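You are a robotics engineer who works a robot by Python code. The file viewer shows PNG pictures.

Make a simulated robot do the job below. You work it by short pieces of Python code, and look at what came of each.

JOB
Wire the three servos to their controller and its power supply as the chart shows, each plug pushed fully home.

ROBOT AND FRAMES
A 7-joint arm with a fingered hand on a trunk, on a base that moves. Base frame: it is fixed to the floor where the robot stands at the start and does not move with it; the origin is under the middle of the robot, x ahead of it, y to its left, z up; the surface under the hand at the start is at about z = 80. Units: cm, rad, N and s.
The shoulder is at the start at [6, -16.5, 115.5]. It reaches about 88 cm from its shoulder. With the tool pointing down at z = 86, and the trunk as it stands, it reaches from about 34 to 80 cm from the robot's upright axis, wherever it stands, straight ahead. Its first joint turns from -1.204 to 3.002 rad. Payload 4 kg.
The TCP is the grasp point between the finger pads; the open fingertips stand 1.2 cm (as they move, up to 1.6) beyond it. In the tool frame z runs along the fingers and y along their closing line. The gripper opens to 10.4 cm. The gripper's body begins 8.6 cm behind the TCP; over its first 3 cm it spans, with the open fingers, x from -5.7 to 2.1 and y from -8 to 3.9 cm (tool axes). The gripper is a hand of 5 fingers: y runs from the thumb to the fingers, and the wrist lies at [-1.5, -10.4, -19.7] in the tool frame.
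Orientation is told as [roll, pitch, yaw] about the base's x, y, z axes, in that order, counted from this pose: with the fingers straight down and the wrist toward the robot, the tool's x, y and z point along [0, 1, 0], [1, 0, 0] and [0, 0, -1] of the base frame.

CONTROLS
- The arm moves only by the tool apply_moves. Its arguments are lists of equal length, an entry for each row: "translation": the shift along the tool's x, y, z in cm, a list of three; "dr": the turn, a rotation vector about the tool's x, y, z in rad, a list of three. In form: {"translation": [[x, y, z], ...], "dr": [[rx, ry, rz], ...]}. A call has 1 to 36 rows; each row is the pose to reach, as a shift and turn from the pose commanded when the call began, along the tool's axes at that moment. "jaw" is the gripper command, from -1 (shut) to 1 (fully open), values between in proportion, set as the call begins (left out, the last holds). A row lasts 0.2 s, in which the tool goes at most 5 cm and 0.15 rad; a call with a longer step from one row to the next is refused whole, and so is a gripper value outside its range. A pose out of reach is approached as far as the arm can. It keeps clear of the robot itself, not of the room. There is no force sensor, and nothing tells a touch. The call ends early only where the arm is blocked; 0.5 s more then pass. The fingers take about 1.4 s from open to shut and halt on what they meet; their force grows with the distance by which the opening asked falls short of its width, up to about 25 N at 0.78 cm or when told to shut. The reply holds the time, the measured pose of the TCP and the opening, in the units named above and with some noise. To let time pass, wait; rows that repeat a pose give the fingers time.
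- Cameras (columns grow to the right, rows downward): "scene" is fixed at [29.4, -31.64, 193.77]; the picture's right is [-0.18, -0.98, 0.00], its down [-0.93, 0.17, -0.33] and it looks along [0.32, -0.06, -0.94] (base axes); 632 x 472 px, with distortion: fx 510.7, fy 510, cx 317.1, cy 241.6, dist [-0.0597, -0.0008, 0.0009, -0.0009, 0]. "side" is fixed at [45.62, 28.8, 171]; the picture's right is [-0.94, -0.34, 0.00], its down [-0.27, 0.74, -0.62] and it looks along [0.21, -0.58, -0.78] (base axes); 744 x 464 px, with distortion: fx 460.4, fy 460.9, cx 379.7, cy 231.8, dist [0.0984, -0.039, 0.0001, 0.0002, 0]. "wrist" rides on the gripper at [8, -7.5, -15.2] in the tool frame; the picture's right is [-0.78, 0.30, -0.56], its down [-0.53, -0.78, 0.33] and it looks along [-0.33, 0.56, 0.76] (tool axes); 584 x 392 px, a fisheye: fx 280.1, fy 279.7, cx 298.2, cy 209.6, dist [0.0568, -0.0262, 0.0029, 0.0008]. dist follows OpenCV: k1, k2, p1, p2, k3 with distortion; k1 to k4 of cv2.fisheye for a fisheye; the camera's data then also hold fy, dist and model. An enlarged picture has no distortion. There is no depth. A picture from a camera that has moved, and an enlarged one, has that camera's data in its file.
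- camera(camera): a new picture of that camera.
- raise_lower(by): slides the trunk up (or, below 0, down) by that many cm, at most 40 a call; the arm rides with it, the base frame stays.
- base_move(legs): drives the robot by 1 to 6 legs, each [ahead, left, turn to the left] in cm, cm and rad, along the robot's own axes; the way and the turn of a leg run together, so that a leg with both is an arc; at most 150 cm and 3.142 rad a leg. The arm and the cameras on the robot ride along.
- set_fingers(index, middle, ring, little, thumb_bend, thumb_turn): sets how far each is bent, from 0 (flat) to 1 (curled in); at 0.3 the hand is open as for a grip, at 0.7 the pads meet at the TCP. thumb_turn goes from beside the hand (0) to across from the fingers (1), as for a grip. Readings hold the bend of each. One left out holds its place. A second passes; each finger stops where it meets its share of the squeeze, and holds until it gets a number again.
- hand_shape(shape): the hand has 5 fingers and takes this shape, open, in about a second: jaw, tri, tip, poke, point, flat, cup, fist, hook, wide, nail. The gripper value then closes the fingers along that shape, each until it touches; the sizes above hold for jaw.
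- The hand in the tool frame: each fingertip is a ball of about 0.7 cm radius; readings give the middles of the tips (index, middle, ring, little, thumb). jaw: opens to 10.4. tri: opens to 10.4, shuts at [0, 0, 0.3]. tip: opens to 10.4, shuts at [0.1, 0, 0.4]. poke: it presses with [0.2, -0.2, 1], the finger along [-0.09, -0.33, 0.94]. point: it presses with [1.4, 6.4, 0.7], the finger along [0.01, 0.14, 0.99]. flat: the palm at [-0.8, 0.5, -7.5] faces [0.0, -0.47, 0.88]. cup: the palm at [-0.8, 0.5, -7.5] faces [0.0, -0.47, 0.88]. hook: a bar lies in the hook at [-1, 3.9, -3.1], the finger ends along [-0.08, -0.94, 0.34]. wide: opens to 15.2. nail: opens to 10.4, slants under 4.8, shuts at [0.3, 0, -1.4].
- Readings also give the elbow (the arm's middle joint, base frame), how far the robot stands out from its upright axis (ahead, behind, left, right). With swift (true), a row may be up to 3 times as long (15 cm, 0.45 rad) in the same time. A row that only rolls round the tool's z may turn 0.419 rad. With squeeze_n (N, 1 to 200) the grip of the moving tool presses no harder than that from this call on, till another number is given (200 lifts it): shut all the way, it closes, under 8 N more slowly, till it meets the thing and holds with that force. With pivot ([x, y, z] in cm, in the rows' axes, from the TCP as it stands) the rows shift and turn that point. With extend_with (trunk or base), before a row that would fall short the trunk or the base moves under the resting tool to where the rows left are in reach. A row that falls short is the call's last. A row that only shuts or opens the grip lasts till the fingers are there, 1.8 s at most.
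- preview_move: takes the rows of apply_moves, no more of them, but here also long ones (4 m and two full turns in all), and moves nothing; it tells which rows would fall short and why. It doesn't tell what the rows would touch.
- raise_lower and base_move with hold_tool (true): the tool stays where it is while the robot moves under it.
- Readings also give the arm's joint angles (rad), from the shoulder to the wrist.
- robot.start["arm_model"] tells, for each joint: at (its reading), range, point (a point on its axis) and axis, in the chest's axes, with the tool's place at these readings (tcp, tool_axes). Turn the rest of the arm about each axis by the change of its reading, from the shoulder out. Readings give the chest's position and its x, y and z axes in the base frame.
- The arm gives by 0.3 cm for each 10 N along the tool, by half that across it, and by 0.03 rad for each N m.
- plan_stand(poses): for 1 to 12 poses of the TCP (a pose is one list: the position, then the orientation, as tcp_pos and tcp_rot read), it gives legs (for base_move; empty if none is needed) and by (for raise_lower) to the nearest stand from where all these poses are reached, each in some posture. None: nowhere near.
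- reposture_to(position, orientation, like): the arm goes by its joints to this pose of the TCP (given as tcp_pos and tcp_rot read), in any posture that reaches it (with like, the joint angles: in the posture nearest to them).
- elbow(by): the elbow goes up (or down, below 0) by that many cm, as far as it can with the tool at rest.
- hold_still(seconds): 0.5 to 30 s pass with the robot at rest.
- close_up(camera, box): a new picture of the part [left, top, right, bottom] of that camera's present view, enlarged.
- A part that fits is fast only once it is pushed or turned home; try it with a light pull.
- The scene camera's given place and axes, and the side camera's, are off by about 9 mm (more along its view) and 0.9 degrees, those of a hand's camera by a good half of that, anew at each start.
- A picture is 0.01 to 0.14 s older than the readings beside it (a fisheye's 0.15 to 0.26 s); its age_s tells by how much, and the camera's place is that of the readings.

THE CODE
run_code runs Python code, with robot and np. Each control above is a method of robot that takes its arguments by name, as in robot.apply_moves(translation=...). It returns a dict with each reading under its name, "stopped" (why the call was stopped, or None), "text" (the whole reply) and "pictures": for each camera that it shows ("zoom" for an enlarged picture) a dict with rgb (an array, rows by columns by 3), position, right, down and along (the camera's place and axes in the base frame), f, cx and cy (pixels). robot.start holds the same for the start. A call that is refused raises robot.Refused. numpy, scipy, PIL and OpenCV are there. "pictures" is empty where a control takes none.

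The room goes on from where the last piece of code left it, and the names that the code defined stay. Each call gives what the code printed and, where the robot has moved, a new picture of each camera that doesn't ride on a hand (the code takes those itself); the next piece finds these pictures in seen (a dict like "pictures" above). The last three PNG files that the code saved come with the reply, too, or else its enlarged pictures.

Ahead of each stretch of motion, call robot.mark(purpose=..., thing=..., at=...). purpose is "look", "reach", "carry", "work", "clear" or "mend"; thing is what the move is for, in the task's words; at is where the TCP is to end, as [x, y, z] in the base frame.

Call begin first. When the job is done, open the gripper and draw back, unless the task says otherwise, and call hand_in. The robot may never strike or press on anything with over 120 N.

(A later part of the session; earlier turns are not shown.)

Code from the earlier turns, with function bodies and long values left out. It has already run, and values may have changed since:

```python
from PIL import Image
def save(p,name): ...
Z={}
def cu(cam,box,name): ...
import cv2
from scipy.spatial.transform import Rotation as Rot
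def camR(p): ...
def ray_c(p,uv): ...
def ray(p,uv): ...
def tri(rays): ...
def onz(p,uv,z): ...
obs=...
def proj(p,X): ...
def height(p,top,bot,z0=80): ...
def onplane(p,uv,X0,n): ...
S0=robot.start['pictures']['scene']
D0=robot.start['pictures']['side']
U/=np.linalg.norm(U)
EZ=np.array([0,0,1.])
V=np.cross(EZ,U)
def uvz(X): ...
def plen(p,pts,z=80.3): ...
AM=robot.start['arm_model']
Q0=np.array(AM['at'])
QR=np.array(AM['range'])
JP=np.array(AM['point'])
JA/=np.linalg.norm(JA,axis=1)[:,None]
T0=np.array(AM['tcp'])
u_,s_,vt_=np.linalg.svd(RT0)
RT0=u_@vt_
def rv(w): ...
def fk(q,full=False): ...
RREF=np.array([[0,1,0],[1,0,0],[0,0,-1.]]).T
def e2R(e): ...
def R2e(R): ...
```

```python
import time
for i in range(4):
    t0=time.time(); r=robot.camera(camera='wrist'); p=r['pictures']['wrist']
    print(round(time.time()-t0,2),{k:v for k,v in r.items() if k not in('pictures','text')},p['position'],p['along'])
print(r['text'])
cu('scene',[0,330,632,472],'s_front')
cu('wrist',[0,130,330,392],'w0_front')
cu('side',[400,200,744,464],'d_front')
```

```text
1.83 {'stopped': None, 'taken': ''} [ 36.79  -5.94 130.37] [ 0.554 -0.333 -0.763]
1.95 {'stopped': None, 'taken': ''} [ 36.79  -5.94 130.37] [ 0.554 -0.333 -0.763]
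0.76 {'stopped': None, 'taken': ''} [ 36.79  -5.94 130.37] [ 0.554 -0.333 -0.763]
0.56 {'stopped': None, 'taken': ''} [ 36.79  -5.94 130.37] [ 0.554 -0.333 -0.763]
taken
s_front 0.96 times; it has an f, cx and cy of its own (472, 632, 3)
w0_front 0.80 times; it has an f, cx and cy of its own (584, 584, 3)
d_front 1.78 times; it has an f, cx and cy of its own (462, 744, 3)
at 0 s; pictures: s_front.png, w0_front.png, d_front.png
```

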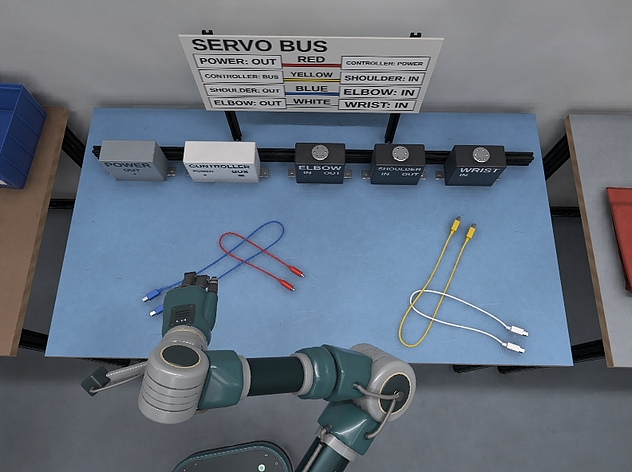

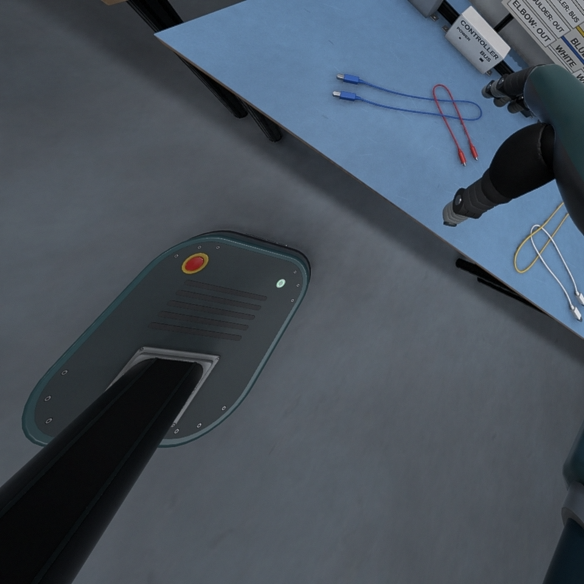

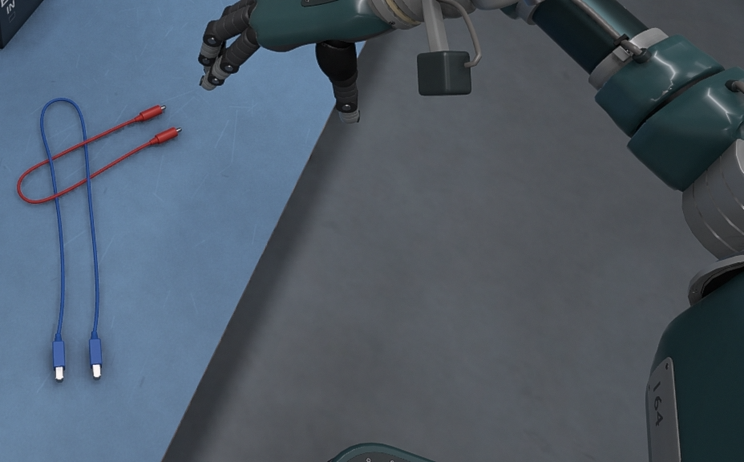

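```python
cu('side',[430,190,550,280],'d0_hand')
cu('wrist',[280,150,380,250],'w0_fing')
cu('wrist',[235,295,305,365],'w0_thumb')
from PIL import ImageDraw
def overlay(p,pts,name,r=None,col=(255,0,0),scale=1):
    im=Image.fromarray(p['rgb']).convert('RGB')
    if scale!=1: im=im.resize((im.width*scale,im.height*scale),Image.BICUBIC)
    d=ImageDraw.Draw(im)
    for X in np.atleast_2d(pts):
        q=proj(p,X)[0]*scale+(scale-1)/2
        rr=2 if r is None else r*p['f']*scale/((X-p['position'])@camR(p)[:,2])
        d.ellipse([q[0]-rr,q[1]-rr,q[0]+rr,q[1]+rr],outline=col)
    im.save(name)
st=robot.start
tips=np.array(st['tcp_pos'])+np.array(st['fingertips'])@e2R(st['tcp_rot']).T
overlay(Z['d0_hand'],tips,'o1.png',0.7);overlay(Z['w0_fing'],tips,'o2.png',0.7);overlay(Z['w0_thumb'],tips,'o3.png',0.7)
```

```text
d0_hand 5.15 times; it has an f, cx and cy of its own (462, 744, 3)
w0_fing 5.64 times; it has an f, cx and cy of its own (584, 584, 3)
w0_thumb 6.80 times; it has an f, cx and cy of its own (584, 584, 3)
at 0 s; pictures: o1.png, o2.png, o3.png
```

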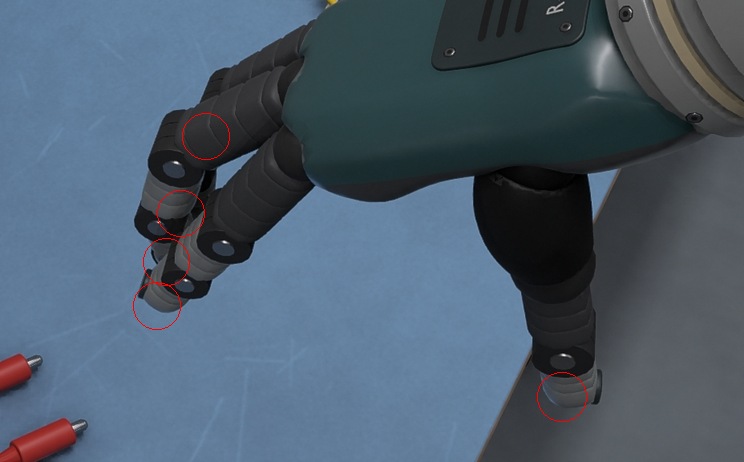

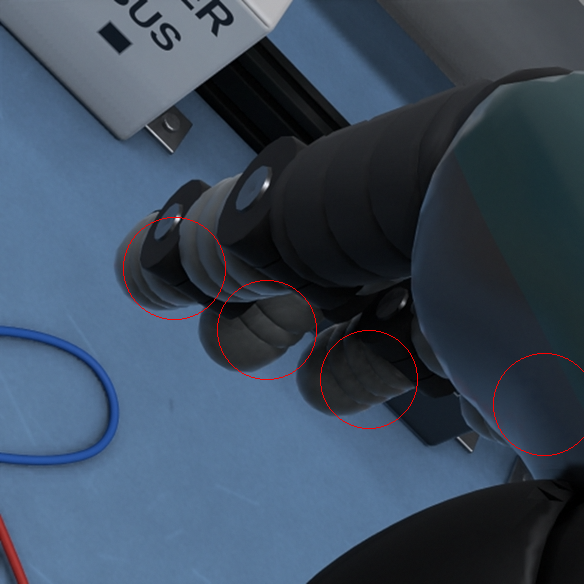

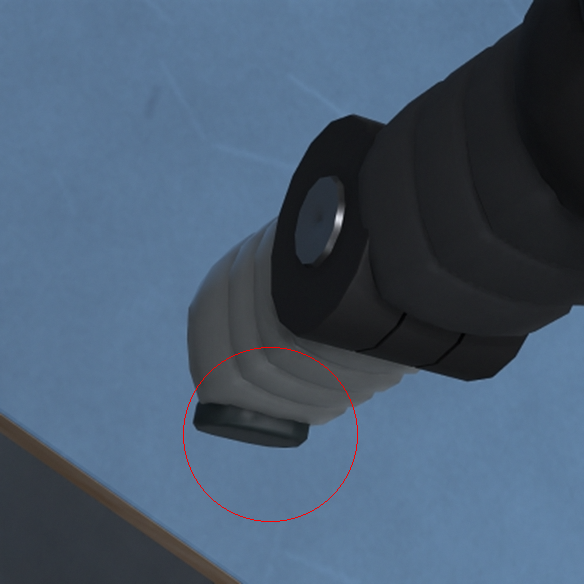

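```python
TH=np.arctan2(U[1],U[0])
def W(u,v,z): return u*U+v*V+z*EZ
def Rtool(ang,pitch=0,roll=0):
    # tool x toward table angle ang (deg), pitched so that the fingers lean toward x; roll about the horizontal direction
    a=np.radians(ang); d=np.cos(a)*U+np.sin(a)*V; p=np.radians(pitch)
    x=d*np.cos(p)+EZ*np.sin(p); z=d*np.sin(p)-EZ*np.cos(p); y=np.cross(z,x)
    return rv(d*np.radians(roll))@np.array([x,y,z]).T
def ik(pc,Rc,q0,iters=60,center=0.0):
    q=np.array(q0,float); mid=QR.mean(1); half=(QR[:,1]-QR[:,0])/2
    for it in range(iters):
        p,R,P,A=fk(q,True)
        e=np.r_[(pc-p)/30,Rot.from_matrix(Rc@R.T).as_rotvec()]
        J=np.vstack([np.cross(A,p-P).T/30,A.T])
        Ji=J.T@np.linalg.inv(J@J.T+1e-3*np.eye(6))
        dq=Ji@e
        if center and it<iters-8: dq+=(np.eye(7)-Ji@J)@(-center*((q-mid)/half)**5)
        m=np.abs(dq).max()
        if m>0.3: dq*=0.3/m
        q=np.clip(q+dq,QR[:,0],QR[:,1])
        if not center and np.abs(e).max()<1e-4: break
    p,R=fk(q); err=np.linalg.norm(pc-p)+30*np.linalg.norm(Rot.from_matrix(Rc@R.T).as_rotvec())
    return q,err
def tochest(p,R,stand):
    cu_,cv_,cz,h=stand
    Rc=rv([0,0,TH+h]); return Rc.T@(p-W(cu_,cv_,cz)),Rc.T@R
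def margin(q): return np.minimum(q-QR[:,0],QR[:,1]-q)
def follow(poses,stand,q,n=8,verbose=True):
    p0,R0=None,None
    for nm,p,R in poses:
        pc,Rc=tochest(p,R,stand)
        p0,R0=fk(q); w=Rot.from_matrix(Rc@R0.T).as_rotvec(); worst=0
        for s in np.linspace(0,1,n+1)[1:]:
            q,err=ik(p0+(pc-p0)*s,rv(w*s)@R0,q,iters=20,center=0.5); worst=max(worst,err)
        if verbose: print('%-8s'%nm,np.round(q,2),'err %.2f worst %.2f'%(err,worst),'margin %.2f j%d'%(margin(q).min(),margin(q).argmin()+1),'elbow z %.0f'%(fk(q,True)[2][3][2]+stand[2]))
    return q
seq=[('b2',W(53.3,11.6,80.8),Rtool(126,8)),('mid',W(50,-25,90),Rtool(60,8)),('S_OUT',W(85,-47.3,84.2),Rtool(0,10)),
('mid',W(65,-30,92),Rtool(-60,8)),('r2',W(60,-18,80.8),Rtool(-123,8)),('mid',W(70,0,90),Rtool(-60,8)),('P_OUT',W(85,20.5,84.2),Rtool(0,10)),
('mid',W(70,15,92),Rtool(60,8)),('b1',W(57,13,80.8),Rtool(126,8)),('mid',W(70,0,92),Rtool(60,8)),('E_IN',W(85,-22.6,84.2),Rtool(0,10)),
('y1',W(75,-58.5,80.8),Rtool(-27,8)),('w1',W(50,-70,80.8),Rtool(-109,8)),('W_IN',W(85,-60,84.2),Rtool(0,10))]
for stand in [(22,-5,115.5,0),(26,-5,115.5,0),(26,-5,125,0),(26,-10,110,0)]:
    print(stand); follow(seq,stand,Q0)
```

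```text
(22, -5, 115.5, 0)
b2       [ 1.29  0.23 -1.9   2.18 -2.67  1.24 -1.53] err 0.00 worst 0.00 margin 0.19 j5 elbow z 106
mid      [ 0.97  1.73 -1.48  2.51 -2.72  1.48 -1.18] err 33.60 worst 33.60 margin 0.00 j4 elbow z 118
S_OUT    [ 1.49  0.87 -1.83  1.24 -2.18  1.41 -0.98] err 0.00 worst 0.00 margin 0.60 j6 elbow z 113
mid      [ 1.88  0.78 -2.12  1.79 -1.28  1.85  0.44] err 0.00 worst 0.00 margin 0.16 j6 elbow z 122
r2       [ 1.32  0.8  -1.7   1.73 -1.15  1.48  1.47] err 0.00 worst 0.00 margin 0.53 j6 elbow z 109
mid      [ 1.7  -0.06 -2.01  1.12 -0.99  1.85  0.61] err 0.00 worst 0.00 margin 0.16 j6 elbow z 119
P_OUT    [ 1.42 -0.35 -1.86  0.33 -1.94  1.84 -0.54] err 31.80 worst 31.80 margin 0.06 j2 elbow z 110
mid      [ 1.82 -0.18 -1.92  1.59 -1.9   1.52 -0.76] err 0.00 worst 0.00 margin 0.22 j2 elbow z 123
b1       [ 1.31  0.22 -1.86  2.07 -2.61  1.15 -1.6 ] err 0.00 worst 0.00 margin 0.26 j5 elbow z 106
mid      [ 1.86  0.25 -1.99  2.01 -2.03  1.48 -0.74] err 0.00 worst 0.00 margin 0.50 j4 elbow z 124
E_IN     [ 1.6   0.42 -2.    1.33 -1.95  1.6  -0.54] err 0.00 worst 0.00 margin 0.40 j6 elbow z 116
y1       [ 1.4   1.04 -1.8   1.19 -2.1   1.51 -0.78] err 0.00 worst 0.00 margin 0.49 j6 elbow z 112
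w1       [ 1.18  1.37 -1.64  0.94 -1.56  1.8  -0.08] err 0.00 worst 0.00 margin 0.21 j6 elbow z 112
W_IN     [ 1.43  0.93 -1.76  0.93 -2.15  1.2  -1.29] err 0.00 worst 0.00 margin 0.71 j5 elbow z 112
(26, -5, 115.5, 0)
b2       [ 1.32  0.15 -1.98  2.26 -2.72  1.33 -1.38] err 0.00 worst 0.35 margin 0.15 j5 elbow z 107
mid      [ 0.89  2.48 -1.65  2.51 -2.86  1.02 -1.26] err 59.05 worst 59.05 margin 0.00 j4 elbow z 131
S_OUT    [ 1.47  0.99 -1.8   1.44 -2.23  1.46 -0.91] err 0.00 worst 0.00 margin 0.54 j6 elbow z 113
mid      [ 1.89  0.86 -2.11  1.95 -1.28  1.85  0.53] err 0.00 worst 0.00 margin 0.16 j6 elbow z 122
r2       [ 1.28  0.87 -1.67  1.88 -1.2   1.45  1.55] err 0.00 worst 0.00 margin 0.56 j6 elbow z 109
mid      [ 1.73 -0.01 -2.    1.32 -0.96  1.78  0.74] err 0.00 worst 0.00 margin 0.23 j6 elbow z 120
P_OUT    [ 1.33 -0.4  -1.86  0.03 -2.    1.8  -0.68] err 40.85 worst 40.85 margin 0.00 j2 elbow z 108
mid      [ 2.97 -0.4  -1.38  0.03 -1.58  2.01 -3.  ] err 94.79 worst 163.90 margin 0.00 j1 elbow z 146
b1       [ 2.97 -0.4  -1.49  0.03 -1.65  1.67 -3.  ] err 113.30 worst 113.30 margin 0.00 j1 elbow z 146
mid      [ 2.96 -0.4  -1.53  0.03 -1.66  1.57 -3.  ] err 107.32 worst 107.32 margin 0.00 j2 elbow z 146
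E_IN     [ 2.89 -0.4  -1.59  0.03 -1.71  1.49 -3.  ] err 142.36 worst 142.36 margin 0.00 j2 elbow z 145
y1       [ 2.69 -0.4  -1.47  0.03 -1.57  1.31 -3.  ] err 177.43 worst 177.43 margin 0.00 j2 elbow z 143
w1       [ 2.63 -0.4  -1.59  0.03 -1.71  1.28 -3.  ] err 196.73 worst 196.73 margin 0.00 j2 elbow z 142
W_IN     [ 2.97 -0.4  -1.34  0.03 -1.45  1.74 -3.  ] err 169.25 worst 169.25 margin 0.00 j1 elbow z 146
(26, -5, 125, 0)
b2       [ 1.1   0.18 -2.07  2.06 -2.86  1.21 -1.42] err 4.52 worst 4.52 margin 0.00 j5 elbow z 109
mid      [ 0.91  1.42 -2.07  2.51 -2.86  1.64 -0.89] err 32.09 worst 32.09 margin 0.00 j4 elbow z 120
S_OUT    [ 1.29  0.9  -1.81  1.28 -2.29  1.3  -0.83] err 0.00 worst 0.00 margin 0.57 j5 elbow z 118
mid      [ 1.6   0.84 -2.04  1.87 -1.47  1.76  0.55] err 0.00 worst 0.00 margin 0.24 j6 elbow z 125
r2       [ 1.05  0.79 -1.63  1.7  -1.35  1.38  1.44] err 0.00 worst 0.00 margin 0.62 j6 elbow z 112
mid      [ 1.5  -0.03 -1.98  1.21 -1.17  1.74  0.73] err 0.00 worst 0.00 margin 0.26 j6 elbow z 122
P_OUT    [ 1.17 -0.4  -1.91  0.03 -2.07  1.7  -0.59] err 41.23 worst 41.23 margin 0.00 j2 elbow z 113
mid      [ 2.74 -0.4  -1.05  0.03 -1.27  1.28 -3.  ] err 122.80 worst 183.94 margin 0.00 j2 elbow z 154
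b1       [ 2.97 -0.4  -1.4   0.03 -1.62  1.74 -3.  ] err 116.46 worst 116.46 margin 0.00 j1 elbow z 155
mid      [ 2.97 -0.4  -1.48  0.03 -1.65  1.58 -3.  ] err 116.61 worst 116.61 margin 0.00 j1 elbow z 155
E_IN     [ 2.97 -0.4  -1.51  0.03 -1.66  1.49 -3.  ] err 156.87 worst 156.87 margin 0.00 j1 elbow z 155
y1       [ 2.97 -0.4  -1.5   0.03 -1.63  1.47 -3.  ] err 187.59 worst 187.59 margin 0.00 j1 elbow z 155
w1       [ 2.84 -0.4  -1.62  0.03 -1.76  1.47 -3.  ] err 208.46 worst 208.46 margin 0.00 j2 elbow z 154
W_IN     [ 2.97 -0.4  -1.36  0.03 -1.48  1.55 -3.  ] err 179.75 worst 179.75 margin 0.00 j1 elbow z 155
(26, -10, 110, 0)
b2       [ 1.55 -0.04 -1.9   2.19 -2.47  1.3  -1.27] err 0.00 worst 0.00 margin 0.32 j4 elbow z 109
mid      [ 1.82  1.67 -1.9   2.51 -2.29  1.79 -1.08] err 45.77 worst 45.77 margin 0.00 j4 elbow z 109
S_OUT    [ 1.64  0.94 -1.88  1.55 -2.13  1.59 -0.85] err 0.00 worst 0.00 margin 0.41 j6 elbow z 111
mid      [ 2.04  0.72 -2.12  1.94 -1.07  1.85  0.61] err 0.00 worst 0.00 margin 0.15 j6 elbow z 121
r2       [ 1.43  0.77 -1.7   1.93 -1.08  1.43  1.69] err 0.00 worst 0.00 margin 0.58 j6 elbow z 106
mid      [ 1.82 -0.15 -1.97  1.17 -0.84  1.87  0.73] err 0.00 worst 0.00 margin 0.14 j6 elbow z 118
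P_OUT    [ 1.46 -0.4  -1.86  0.03 -1.9   1.9  -0.64] err 47.93 worst 47.93 margin 0.00 j2 elbow z 106
mid      [ 2.97 -0.4  -1.27  0.03 -1.44  2.01 -3.  ] err 93.56 worst 162.65 margin 0.00 j1 elbow z 140
b1       [ 2.97 -0.4  -1.5   0.03 -1.64  1.69 -3.  ] err 107.90 worst 107.90 margin 0.00 j1 elbow z 140
mid      [ 2.77 -0.4  -1.52  0.03 -1.64  1.55 -3.  ] err 92.17 worst 92.17 margin 0.00 j2 elbow z 139
E_IN     [ 2.75 -0.4  -1.51  0.03 -1.62  1.52 -3.  ] err 130.58 worst 130.58 margin 0.00 j2 elbow z 138
y1       [ 2.67 -0.4  -1.6   0.03 -1.7   1.41 -3.  ] err 159.95 worst 159.95 margin 0.00 j2 elbow z 137
w1       [ 2.79 -0.4  -1.66  0.03 -1.77  1.49 -3.  ] err 192.75 worst 192.75 margin 0.00 j2 elbow z 139
W_IN     [ 2.64 -0.4  -1.48  0.03 -1.58  1.33 -3.  ] err 152.53 worst 152.53 margin 0.00 j2 elbow z 137
at 0 s; pictures: none, as the robot has not moved
```

```python
from scipy.interpolate import CubicSpline, PchipInterpolator
from scipy.spatial.transform import RotationSpline, Slerp
ST={'r':dict(robot.start),'n':0}
LOG=[]
def upd(r):
    if 'tcp_pos' in r:
        ST['r']=r; ST['n']+=1; LOG.append({k:v for k,v in r.items() if k not in('pictures','text')})
    return r
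def pose():
    r=ST['r']; return np.array(r['tcp_pos'],float),e2R(r['tcp_rot'])
def describe(R):
    x=R[:,0]; ang=np.degrees(np.arctan2(x@V,x@U)); pitch=np.degrees(np.arcsin(x[2])); roll=np.degrees(np.arcsin(-R[2,1]))
    return 'ang %.1f pitch %.1f roll %.1f'%(ang,pitch,roll)
def show(r=None):
    r=r or ST['r']; p,R=np.array(r['tcp_pos']),e2R(r['tcp_rot'])
    print('t',r['t'],'stopped',r['stopped'],'uvz',uvz(p),describe(R),'w',r['gripper_width'],'q',r['joint angles'],'chest',uvz(r['chest position']))
    print('  tips',r['fingertips'],'bend',r['bend'])
def plan(way,vmax=3.0,wmax=0.11,start=None,minrows=2,ease=True):
    p0,R0=start if start is not None else pose()
    Ps=[p0]+[np.array(w[0],float) for w in way]; Rs=[R0]+[w[1] for w in way]
    s=[0]
    for i in range(1,len(Ps)):
        s.append(s[-1]+max(np.linalg.norm(Ps[i]-Ps[i-1])/vmax,np.linalg.norm(Rot.from_matrix(Rs[i]@Rs[i-1].T).as_rotvec())/wmax,1e-3))
    s=np.array(s)
    Pu=uvz(np.array(Ps)); B=np.array([U,V,EZ])
    fp=PchipInterpolator(s,Pu) if len(s)>2 else (lambda t: Pu[0]+np.outer(t/s[-1],Pu[1]-Pu[0]))
    fr=Slerp(s,Rot.from_matrix(np.array(Rs)))
    L=s[-1]
    if ease:
        a=min(2.5,L); n=max(minrows,int(np.ceil(L+a))); tt=np.linspace(0,1,2001); ra=min(0.5,a/(L+a))
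        vel=np.minimum(1,np.minimum(tt,1-tt)/ra); cum=np.cumsum(vel); cum/=cum[-1]
        ts=np.interp(np.arange(1,n+1)/n,tt,cum)*L
    else:
        n=max(minrows,int(np.ceil(L))); ts=np.arange(1,n+1)/n*L
    ts=np.clip(ts,0,L)
    P=fp(ts)@B; RR=fr(ts).as_matrix()
    return P,RR
def torows(P,RR,start=None):
    p0,R0=start if start is not None else pose()
    return dict(translation=((P-p0)@R0).round(4).tolist(),dr=[Rot.from_matrix(R0.T@R).as_rotvec().round(5).tolist() for R in RR])
CMD={'p':None}
def base_pose():
    # commanded pose if known and near the measured one, else the measured one
    return CMD['p'] if CMD['p'] is not None else pose()
def go(way,vmax=3.0,wmax=0.11,preview=False,ease=True,minrows=2,usecmd=True,**kw):
    st=base_pose() if usecmd else pose()
    P,RR=plan(way,vmax,wmax,st,minrows,ease); rows=torows(P,RR,st)
    if preview:
        print(len(P),'rows;',robot.preview_move(**rows)['text']); return P,RR
    assert len(P)<=36,len(P)
    r=upd(robot.apply_moves(**rows,**kw))
    p,R=pose(); e=np.linalg.norm(p-P[-1]); er=np.linalg.norm(Rot.from_matrix(R@RR[-1].T).as_rotvec())
    CMD['p']=(P[-1],RR[-1]) if r['stopped'] is None else None
    print(len(P),'rows; off',uvz(p-P[-1]),'rot',Rot.from_matrix(R@RR[-1].T).as_rotvec()); show(r)
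    if r['stopped']: print(r['text'])
    return r
def jawfor(w): return float(np.clip(2*w/10.4-1,-1,1))
def cu(cam,box,name,sv=True):
    r=robot.close_up(camera=cam,box=[int(round(b)) for b in box]); z=r['pictures']['zoom']; z['cam']=cam; z['st']=ST['n']; Z[name]=z
    if sv: save(z,name+'.png')
    return z
for k,z in Z.items(): z['cam']={'s':'scene','d':'side','w':'wrist'}[k[0]]; z['st']=0
LOG.append({k:v for k,v in robot.start.items() if k not in('pictures','text')})
def wr(name,sv=True):
    z=robot.camera(camera='wrist')['pictures']['wrist']; z['cam']='wrist'; z['st']=ST['n']; Z[name]=z
    if sv: save(z,name+'.png')
    return z
P=np.array([onz(Z['d_blu2'],q,81.5) for q in [(447,90),(532,86),(543,275),(459,279)]]); print(uvz(P.mean(0)),uvz(P[2]+P[3]-P[0]-P[1]))
P=np.array([onz(Z['w0_blu'],q,81.5) for q in [(240,340),(388,366),(380,413),(233,390)]]); print(uvz(P.mean(0)),uvz(P[0]+P[3]-P[1]-P[2]))
tgt=W(53.3,11.5,95)
robot.mark(purpose='reach',thing='blue cable plug',at=tgt.tolist())
r=upd(robot.hand_shape(shape='tri')); show()
go([(tgt,Rtool(124,8))],jaw=jawfor(3.2))
wr('w1')
```

```text
[53.766 10.671 81.5  ] [-3.059  4.526  0.   ]
[54.293 11.432 81.5  ] [-3.116  4.386  0.   ]
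t 0.9 stopped None uvz [ 46.059  -5.122 115.07 ] ang 101.2 pitch 0.1 roll 0.1 w 10.22 q [1.524, 0.833, -0.78, 2.197, -1.82, 2.011, -2.016] chest [  0.26   -0.336 115.5  ]
  tips [[0.9, 5.82, 0.28], [-0.92, 5.92, 0.42], [-2.51, -0.82, -5.0], [-3.62, -0.79, -5.52], [-0.04, -5.93, 0.24]] bend [0.31, 0.3, 0.92, 0.92, 0.3, 0.97]
12 rows; off [-0.008 -0.054  0.08 ] rot [ 0.     0.    -0.005]
t 4.5 stopped None uvz [53.292 11.446 95.08 ] ang 123.7 pitch 8.0 roll -0.0 w 3.36 q [1.234, 0.639, -1.21, 1.916, -2.166, 1.265, -2.271] chest [  0.362  -0.183 116.22 ]
  tips [[0.9, 2.27, 0.42], [-0.88, 2.32, 0.37], [-2.48, -0.64, -5.56], [-3.69, -0.8, -6.21], [0.01, -2.51, 0.27]] bend [0.57, 0.58, 0.95, 0.96, 0.57, 1.0]
at 4 s; pictures: scene, side, w1.png
```

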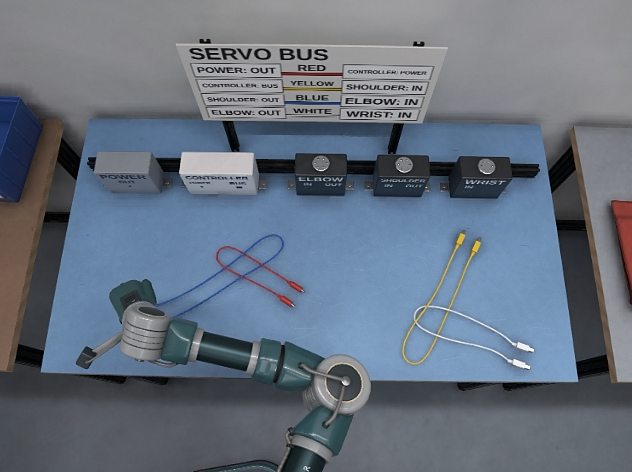

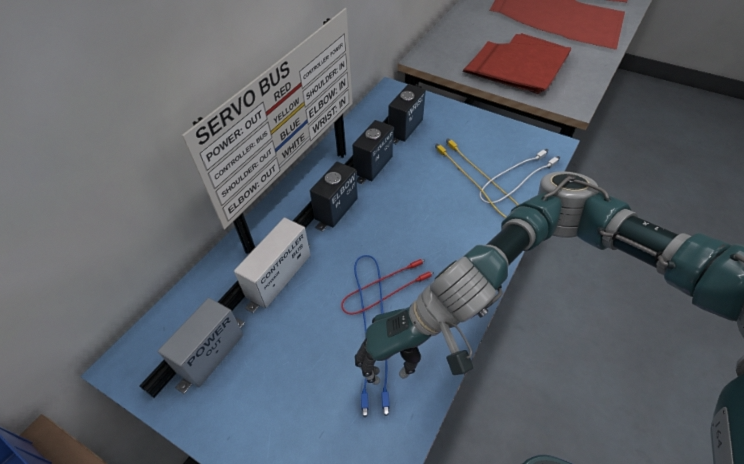

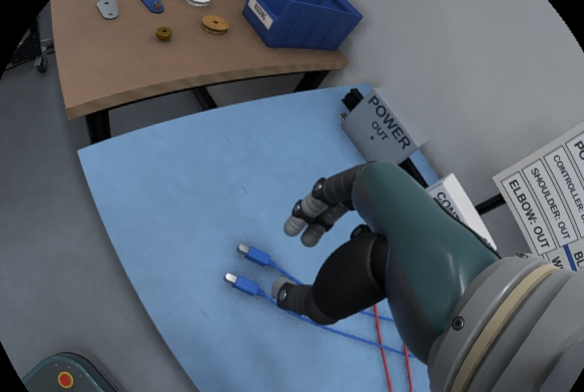

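```python
cu('wrist',[215,230,295,310],'w1_blu')
cu('wrist',[335,80,435,180],'w1_pow')
cu('side',[335,335,455,425],'d1_hand')
```

```text
at 4 s; pictures: w1_blu.png, w1_pow.png, d1_hand.png
```

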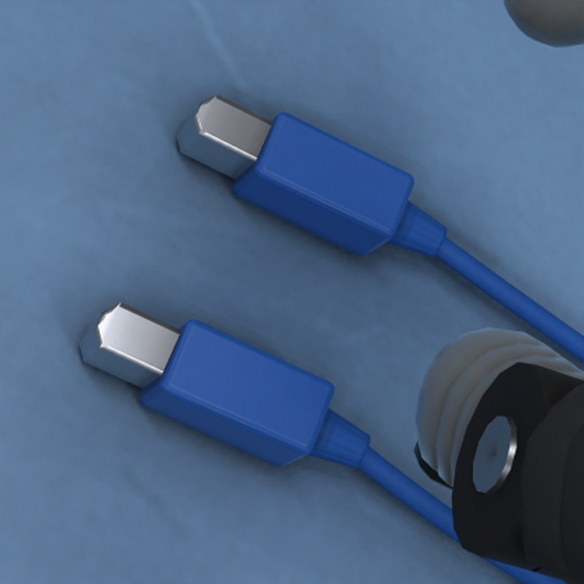

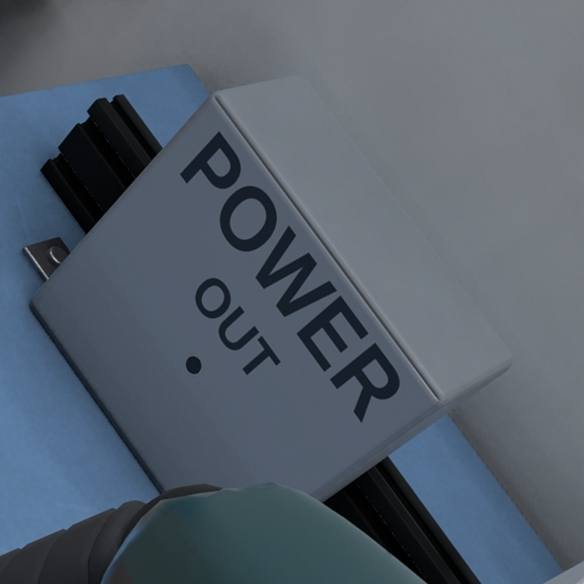

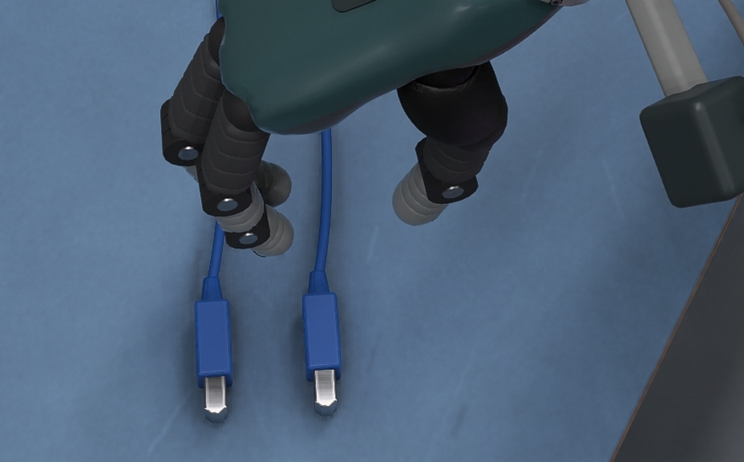

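```python
cu('wrist',[255,170,385,330],'w1_fing')
cu('wrist',[490,120,584,260],'w1_chart')
cu('side',[490,135,580,215],'d1_whi')
```

```text
at 4 s; pictures: w1_fing.png, w1_chart.png, d1_whi.png
```

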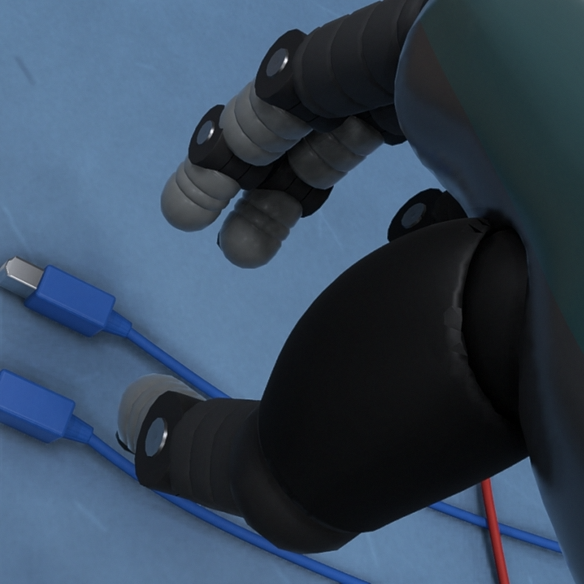

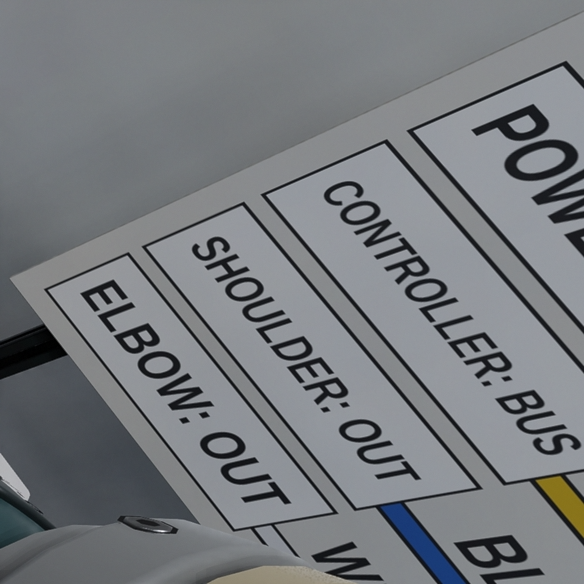

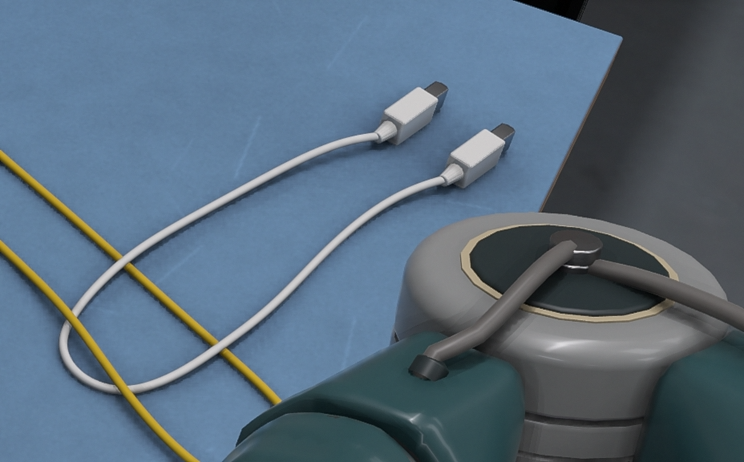

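```python
from scipy.sparse import lil_matrix
CAL={'scene':np.zeros(6),'side':np.zeros(6),'wrist':np.zeros(6)}; SN={}
def corr(z,cal=None,sn=None):
    cal=cal or CAL; sn=SN if sn is None else sn
    c=cal[z['cam']]
    if '_R' not in z: z['_R']=camR(z)
    R=z['_R']; p=np.array(z['position'],float)+R@c[:3]; R=R@rv(c[3:])
    if z['cam']=='wrist' and z['st'] in sn:
        s=sn[z['st']]; t=np.array(LOG[z['st']]['tcp_pos']); Rn=rv(s[3:]); p=t+Rn@(p-t)+s[:3]; R=Rn@R
    o={k:v for k,v in z.items() if k!='_R'}; o.update(position=p,right=R[:,0],down=R[:,1],along=R[:,2]); return o
def C(n): return corr(Z[n])
def toolpose(st,sn=None):
    sn=SN if sn is None else sn
    p=np.array(LOG[st]['tcp_pos'],float);R=e2R(LOG[st]['tcp_rot'])
    if st in sn: return p+sn[st][:3],rv(sn[st][3:])@R
    return p,R
print(len(LOG),ST['n'],Z['w1_fing']['st'])
# LOG index must equal the state number
LOG[:]=[LOG[0],LOG[1],LOG[2]]
print([l['t'] for l in LOG])
LM={}; OBS=[]   # OBS: (picture, landmark, uv, sigma in px)
for k,v in obs.items():
    for n,uv in v: OBS.append((n,k,uv,2.0))
def ao(lm,lst,sg=2.0):
    for n,uv in lst: OBS.append((n,lm,uv,sg))
ao('P_OUT',[('w1_pow',(194,365))]); ao('C_BUS',[('w0_bus',(285,293))]); ao('C_POW',[('w0_bus',(75,81))])
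ao('Ptl',[('s_pow',(75,234)),('d_pow',(267,309)),('w0_box',(118,101)),('w1_pow',(218,131))])
ao('Rbr',[('s_pow',(449,269)),('d_pow',(462,123)),('w0_box',(225,243)),('w1_pow',(361,422))])
ao('b1boot',[('s_blu2',(425,63)),('d_blu2',(217,47)),('w0_blu',(461,252)),('w1_blu',(441,241))],3)
ao('b2boot',[('d_blu2',(486,32)),('w0_blu',(432,412)),('w1_blu',(364,454))],3)
m=lambda *a: tuple(np.mean(a,0))
ao('b1top',[('s_blu2',m((203,142),(345,58),(372,113),(230,197))),('d_blu2',m((175,105),(261,101),(268,290),(183,294))),('w0_blu',m((275,174),(418,203),(410,250),(269,221))),('w1_blu',m((279,112),(414,176),(392,236),(256,172)))],3)
ao('b2top',[('d_blu2',m((447,90),(532,86),(543,275),(459,279))),('w0_blu',m((240,340),(388,366),(380,413),(233,390))),('w1_blu',m((189,319),(334,385),(310,450),(165,384)))],3)
ao('tip0',[('w1_fing',(194,199)),('d1_hand',(272,235))],3); ao('tip1',[('w1_fing',(251,237)),('d1_hand',(270,184))],3); ao('tip4',[('d1_hand',(415,202))],3)
ao('tip4',[('d0_hand',(571,386))],4); ao('tip0',[('d0_hand',(164,290))],4)
def fastproj(z,p,R,X):
    Xc=(X-p)@R; return np.c_[z['f']*Xc[:,0]/Xc[:,2]+z['cx'],z['f']*Xc[:,1]/Xc[:,2]+z['cy']],Xc[:,2]
EXTRA=[]
def BA(verbose=True,thr=3.0):
    names=sorted({o[1] for o in OBS if not o[1].startswith('tip')})
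    names=[k for k in names if len({(Z[o[0]]['cam'],Z[o[0]]['st'] if Z[o[0]]['cam']=='wrist' or k.startswith('H_') else 0) for o in OBS if o[1]==k})>=2]
    ob=[o for o in OBS if o[1] in names or o[1].startswith('tip')]
    for k in names:
        if k not in LM:
            rs=[ray(C(o[0]),o[2]) for o in ob if o[1]==k]
            if k.startswith('H_'):
                tp=[toolpose(Z[o[0]]['st']) for o in ob if o[1]==k]; rs=[(R.T@(a-p),R.T@d) for (a,d),(p,R) in zip(rs,tp)]
            LM[k]=tri(rs)[0]
    sts=sorted({Z[o[0]]['st'] for o in ob if Z[o[0]]['cam']=='wrist' or o[1][:2] in('ti','H_')})
    cams=['scene','side','wrist']; li={k:18+6*len(sts)+3*i for i,k in enumerate(names)}; si={s:18+6*i for i,s in enumerate(sts)}
    x0=np.r_[np.concatenate([CAL[c] for c in cams]),np.concatenate([SN.get(s,np.zeros(6)) for s in sts]),np.concatenate([LM[k] for k in names])]
    pr=np.r_[[.6,.6,.9]+[.011]*3,[.6,.6,.9]+[.011]*3,[.35,.35,.5]+[.006]*3,([.04]*3+[.0012]*3)*len(sts)]
    groups={}
    for i,o in enumerate(ob): groups.setdefault(o[0],[]).append(i)
    def unpack(x): return {c:x[6*i:6*i+6] for i,c in enumerate(cams)},{s:x[j:j+6] for s,j in si.items()},{k:x[j:j+3] for k,j in li.items()}
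    TP={s:(np.array(LOG[s]['tcp_pos'],float),e2R(LOG[s]['tcp_rot'])) for s in sts}
    for n in groups:
        if '_R' not in Z[n]: Z[n]['_R']=camR(Z[n])
    def res(x):
        cal,sn,lm=unpack(x); out=np.zeros((len(ob),2)); rc={c:rv(cal[c][3:]) for c in cams}; rs={s:rv(sn[s][3:]) for s in sts}
        for n,idx in groups.items():
            z=Z[n]; c=cal[z['cam']]; p=z['position']+z['_R']@c[:3]; R=z['_R']@rc[z['cam']]; s=z['st']
            if z['cam']=='wrist': t=TP[s][0]; p=t+rs[s]@(p-t)+sn[s][:3]; R=rs[s]@R
            for i in idx:
                o=ob[i]; k=o[1]; sg=o[3]
                if k[:3]=='tip': X=TP[s][0]+sn[s][:3]+rs[s]@TP[s][1]@np.array(LOG[s]['fingertips'][int(k[3])])
                elif k[:2]=='H_': X=TP[s][0]+sn[s][:3]+rs[s]@TP[s][1]@lm[k]
                else: X=lm[k]
                Xc=(X-p)@R
                if k[:3]=='tip': sg=np.hypot(sg,0.07*z['f']/Xc[2])
                out[i]=((z['f']*Xc[0]/Xc[2]+z['cx']-o[2][0])/sg,(z['f']*Xc[1]/Xc[2]+z['cy']-o[2][1])/sg)
        ex=[]
        for ks,sg in EXTRA:   # groups of landmarks at one height
            zz=np.array([lm[k][2] for k in ks if k in lm]); ex+=list((zz-zz.mean())/sg)
        return np.r_[out.ravel(),x[:len(pr)]/pr,ex]
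    r0=res(x0); Sp=lil_matrix((len(r0),len(x0)),dtype=int)
    for i,o in enumerate(ob):
        z=Z[o[0]]; j=6*cams.index(z['cam']); Sp[2*i:2*i+2,j:j+6]=1
        if z['st'] in si and (z['cam']=='wrist' or o[1][:2] in('ti','H_')): Sp[2*i:2*i+2,si[z['st']]:si[z['st']]+6]=1
        if o[1] in li: Sp[2*i:2*i+2,li[o[1]]:li[o[1]]+3]=1
    for j in range(len(pr)): Sp[2*len(ob)+j,j]=1
    row=2*len(ob)+len(pr)
    for ks,sg in EXTRA:
        kk=[k for k in ks if k in li]
        for k in kk: Sp[row:row+len(kk),li[k]+2]=1
        row+=len(kk)
    from scipy.optimize._numdiff import approx_derivative,group_columns
    gc=group_columns(Sp.tocsc()); x=x0.copy()
    for it in range(8):
        r=res(x); J=approx_derivative(res,x,method='2-point',abs_step=1e-6,sparsity=(Sp,gc)).toarray()
        w=np.ones(len(r)); e=np.linalg.norm(r[:2*len(ob)].reshape(-1,2),axis=1); w[:2*len(ob)]=np.repeat(1/np.sqrt(1+(e/2.5)**2),2) if it>1 else 1
        H=(J*w[:,None]**2).T@J+1e-6*np.eye(len(x)); dx=-np.linalg.solve(H,J.T@(w**2*r)); x+=dx
        if it>2 and np.abs(dx).max()<1e-3: break
    cal,sn,lm=unpack(x); CAL.update(cal); SN.update(sn); LM.update(lm); cov=np.linalg.inv(H); sd=np.sqrt(np.diag(cov))
    r=res(x); e=np.linalg.norm(r[:2*len(ob)].reshape(-1,2),axis=1)
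    LSD.update({k:sd[j:j+3] for k,j in li.items()})
    if verbose:
        print('obs',len(ob),'rms',np.sqrt((e**2).mean()/2))
        for i,c in enumerate(cams): print(c,cal[c][:3],np.round(cal[c][3:],4),'sd',sd[6*i:6*i+3],np.round(sd[6*i+3:6*i+6],4))
        print('outliers',[(ob[i][0],ob[i][1],round(float(e[i]),1)) for i in np.where(e>thr)[0]])
LSD={}
SOCK=['P_OUT','C_POW','C_BUS','E_IN','E_OUT','S_IN','S_OUT','W_IN']
EXTRA[:]=[(SOCK,0.05),(['r1boot','r2boot'],0.1),(['y1boot','y2boot','w1boot','w2boot','b1boot','b2boot'],0.1)]
BA()
for k in LM: print(k,uvz(LM[k]),LSD[k])
```

```text
3 2 2
[0.0, 0.9, 4.5]
obs 69 rms 0.2986055688306809
scene [ 0.004 -0.091 -1.157] [ 0.005 -0.007 -0.017] sd [0.419 0.474 0.376] [0.004 0.004 0.004]
side [-0.147  0.242 -0.43 ] [-0.002 -0.004  0.   ] sd [0.29  0.224 0.253] [0.003 0.004 0.003]
wrist [ 0.249  0.048 -1.414] [-0.004  0.005 -0.001] sd [0.086 0.11  0.15 ] [0.004 0.003 0.003]
outliers []
C_BUS [86.866 -5.187 84.465] [0.214 0.197 0.266]
C_POW [86.775  3.799 84.463] [0.211 0.179 0.266]
E_IN [ 87.054 -21.604  84.462] [0.232 0.247 0.265]
E_OUT [ 87.112 -27.576  84.464] [0.242 0.267 0.266]
P_OUT [86.542 21.258 84.461] [0.227 0.161 0.263]
Ptl [86.582 26.547 90.156] [0.229 0.16  0.25 ]
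Rbr [86.68  15.976 88.224] [0.216 0.162 0.25 ]
S_IN [ 87.255 -40.558  84.46 ] [0.268 0.315 0.266]
S_OUT [ 87.326 -46.527  84.466] [0.282 0.339 0.267]
W_IN [ 87.497 -59.539  84.46 ] [0.316 0.397 0.267]
b1boot [58.526 11.67  80.948] [0.122 0.097 0.262]
b1top [57.171 13.687 81.599] [0.12  0.092 0.263]
b2boot [55.24   9.41  80.934] [0.114 0.098 0.272]
b2top [53.891 11.447 81.625] [0.112 0.093 0.277]
r1boot [ 64.993 -17.614  80.744] [0.173 0.192 0.288]
r1tip [ 62.587 -21.642  80.719] [0.177 0.205 0.311]
r2boot [ 61.619 -15.508  80.751] [0.16  0.18  0.287]
r2tip [ 59.134 -19.49   80.835] [0.166 0.192 0.307]
w1boot [ 51.958 -68.258  80.944] [0.304 0.4   0.289]
w2boot [ 48.241 -66.999  80.927] [0.3   0.391 0.29 ]
y1boot [ 74.207 -57.092  80.928] [0.295 0.369 0.286]
y2boot [ 72.462 -60.663  80.915] [0.301 0.384 0.287]
at 4 s; pictures: none, as the robot has not moved
```

```python
PATCH={}  # name: dict(X, ax1, ax2, w, h, res, ref)
def rectify(z,X,a1,a2,w,h,res):
    c=corr(z); nx,ny=int(round(w/res)),int(round(h/res))
    gx=(np.arange(nx)-(nx-1)/2)*res; gy=(np.arange(ny)-(ny-1)/2)*res
    G=X+gx[None,:,None]*a1+gy[:,None,None]*a2
    q=proj(c,G.reshape(-1,3)).reshape(ny,nx,2).astype(np.float32)
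    return cv2.remap(z['rgb'],q[...,0],q[...,1],cv2.INTER_CUBIC,borderMode=cv2.BORDER_CONSTANT)
def hp(im,s=12):
    g=cv2.cvtColor(im,cv2.COLOR_RGB2GRAY).astype(np.float32); g=cv2.GaussianBlur(g,(0,0),1.2); return g-cv2.GaussianBlur(g,(0,0),s)
FULL={'scene':dict(S0,cam='scene',st=0),'side':dict(D0,cam='side',st=0)}
def boxaround(full,X,pad=6,minw=0):
    q=proj(corr(full),np.atleast_2d(X)); l,t=q.min(0)-pad; r_,b=q.max(0)+pad
    H_,W_=full['rgb'].shape[:2]
    cx,cy=(l+r_)/2,(t+b)/2; hw=max((r_-l)/2,minw/2); hh=max((b-t)/2,minw/2)
    if not(0<cx<W_ and 0<cy<H_): return None
    return [max(0,cx-hw),max(0,cy-hh),min(W_,cx+hw),min(H_,cy+hh)]
def look(cam,X,name,rad=2.0,sv=True,minw=0):
    full=FULL[cam] if cam!='wrist' else WFULL()
    X=np.atleast_2d(X); c=corr(full); R=camR(c)
    if ((X-c['position'])@R[:,2]).min()<2: return None
    pts=np.vstack([X+rad*d for d in (R[:,0],-R[:,0],R[:,1],-R[:,1])])
    b=boxaround(full,pts,0,minw)
    if b is None or b[2]-b[0]<8 or b[3]-b[1]<8: return None
    return cu(cam,b,name,sv)
def WFULL():
    n='wf%d'%ST['n']
    if n not in Z: wr(n,False)
    return Z[n]
def matchpatch(pn,zn,search=0.8,minc=0.75,add=True):
    P=PATCH[pn]; z=Z[zn]; X=LM.get(pn,P['X'])
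    im=rectify(z,X,P['a1'],P['a2'],P['w']+2*search,P['h']+2*search,P['res'])
    mm=cv2.matchTemplate(hp(im),P['ref'],cv2.TM_CCOEFF_NORMED); _,mx,_,(ix,iy)=cv2.minMaxLoc(mm)
    if mx<minc or ix in(0,mm.shape[1]-1) or iy in(0,mm.shape[0]-1): return None,mx
    sub=lambda a,b,c:(a-c)/(2*(a-2*b+c))
    dx=(ix+sub(*mm[iy,ix-1:ix+2])-(mm.shape[1]-1)/2)*P['res']; dy=(iy+sub(*mm[iy-1:iy+2,ix])-(mm.shape[0]-1)/2)*P['res']
    uv=proj(corr(z),X+dx*P['a1']+dy*P['a2'])[0]
    if add:
        OBS[:]=[o for o in OBS if not(o[0]==zn and o[1]==pn)]
        f0={'scene':510,'side':460,'wrist':280}[z['cam']]
        OBS.append((zn,pn,tuple(uv),max(0.8,0.15*z['f']/f0)))
    return (dx,dy),mx
def newpatch(pn,zn,X,a1,a2,w,h,res=0.025):
    big=rectify(Z[zn],X,a1,a2,w+1.0,h+1.0,res); k=int(round(0.5/res))
    PATCH[pn]=dict(X=X,a1=a1,a2=a2,w=w,h=h,res=res,ref=hp(big)[k:-k,k:-k].copy(),img=big[k:-k,k:-k],zn=zn); LM[pn]=X.copy()
    f0={'scene':510,'side':460,'wrist':280}[Z[zn]['cam']]
    OBS[:]=[o for o in OBS if o[1]!=pn]
    OBS.append((zn,pn,tuple(proj(C(zn),X)[0]),max(0.8,0.15*Z[zn]['f']/f0)))
A1=-(LM['P_OUT']-LM['W_IN']); A1[2]=0; A1/=np.linalg.norm(A1); A2=-EZ
refs={'P_OUT':'d_pow','C_POW':'d_con','C_BUS':'d_con','E_IN':'d_elb','E_OUT':'d_elb','S_IN':'d_sho','S_OUT':'d_sho','W_IN':'d_wri'}
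srefs={'P_OUT':'s_pow','C_POW':'s_con','C_BUS':'s_con','E_IN':'s_elb','E_OUT':'s_elb','S_IN':'s_sho','S_OUT':'s_sho','W_IN':'s_wri'}
for k in SOCK:
    newpatch('L_'+k,srefs[k],LM[k]+2.3*EZ,A1,A2,3.6,2.0)
    newpatch('T_'+k,srefs[k],LM[k]+4.7*EZ,A1,A2,4.4,2.0)
    for pn in('L_'+k,'T_'+k):
        print(pn,[(zn,matchpatch(pn,zn,minc=0.6)) for zn in [refs[k]]+(['w0_box'] if k in SOCK[:3] else [])+(['w1_pow'] if k=='P_OUT' else [])])
BA()
cu('scene',[185,55,320,130],'s_ch1'); cu('side',[190,100,300,235],'d_ch1')
Image.fromarray(np.vstack([np.hstack([PATCH[a+k]['img'][:,:140] for k in SOCK]) for a in('T_','L_')])).save('o1.png')
```

```text
L_P_OUT [('d_pow', ((np.float32(-0.060647488), np.float32(-0.067316055)), 0.9872685074806213)), ('w0_box', ((np.float32(-0.034465265), np.float32(0.0137435915)), 0.9827369451522827)), ('w1_pow', ((np.float32(-0.06377073), np.float32(0.13907242)), 0.9852180480957031))]
T_P_OUT [('d_pow', ((np.float32(-0.061967563), np.float32(-0.06444841)), 0.986724317073822)), ('w0_box', ((np.float32(-0.025959158), np.float32(0.012390614)), 0.9877101182937622)), ('w1_pow', ((np.float32(-0.061021566), np.float32(0.14696217)), 0.9896914958953857))]
L_C_POW [('d_con', ((np.float32(-0.022411156), np.float32(-0.048385955)), 0.9815018177032471)), ('w0_box', ((np.float32(0.0047154427), np.float32(0.03948326)), 0.9723280072212219))]
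T_C_POW [('d_con', ((np.float32(-0.022806836), np.float32(-0.04015422)), 0.9862353205680847)), ('w0_box', ((np.float32(0.0137523655), np.float32(0.04077301)), 0.9767829179763794))]
L_C_BUS [('d_con', ((np.float32(-0.040210772), np.float32(-0.040508937)), 0.9796808362007141)), ('w0_box', ((np.float32(0.005670643), np.float32(0.080332756)), 0.9803129434585571))]
T_C_BUS [('d_con', ((np.float32(-0.03522725), np.float32(-0.030597974)), 0.9816985726356506)), ('w0_box', ((np.float32(0.015265656), np.float32(0.08345451)), 0.977432131767273))]
L_E_IN [('d_elb', ((np.float32(-0.032044984), np.float32(-0.030284692)), 0.983960747718811))]
T_E_IN [('d_elb', ((np.float32(-0.031284668), np.float32(-0.023922587)), 0.9882180094718933))]
L_E_OUT [('d_elb', ((np.float32(-0.047696114), np.float32(-0.03157706)), 0.9835336804389954))]
T_E_OUT [('d_elb', ((np.float32(-0.043851566), np.float32(-0.017948389)), 0.985479474067688))]
L_S_IN [('d_sho', ((np.float32(-0.06892266), np.float32(-0.022796154)), 0.9771071076393127))]
T_S_IN [('d_sho', ((np.float32(-0.06143799), np.float32(-0.0021789074)), 0.9761019945144653))]
L_S_OUT [('d_sho', ((np.float32(-0.07040091), np.float32(-0.019249344)), 0.9746825098991394))]
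T_S_OUT [('d_sho', ((np.float32(-0.061698534), np.float32(-0.006945944)), 0.970918595790863))]
L_W_IN [('d_wri', ((np.float32(-0.04266901), np.float32(-0.006100035)), 0.9671338200569153))]
T_W_IN [('d_wri', ((np.float32(-0.036716845), np.float32(0.0153101925)), 0.9637302160263062))]
obs 109 rms 0.24230156064119399
scene [ 0.117 -0.133 -1.361] [ 0.005 -0.007 -0.018] sd [0.359 0.441 0.318] [0.004 0.003 0.003]
side [-0.162  0.319 -0.524] [-0.001 -0.004 -0.   ] sd [0.284 0.202 0.228] [0.002 0.004 0.003]
wrist [ 0.196  0.04  -1.493] [-0.004  0.007 -0.002] sd [0.08  0.107 0.141] [0.004 0.002 0.003]
outliers []
at 4 s; pictures: s_ch1.png, d_ch1.png, o1.png
```

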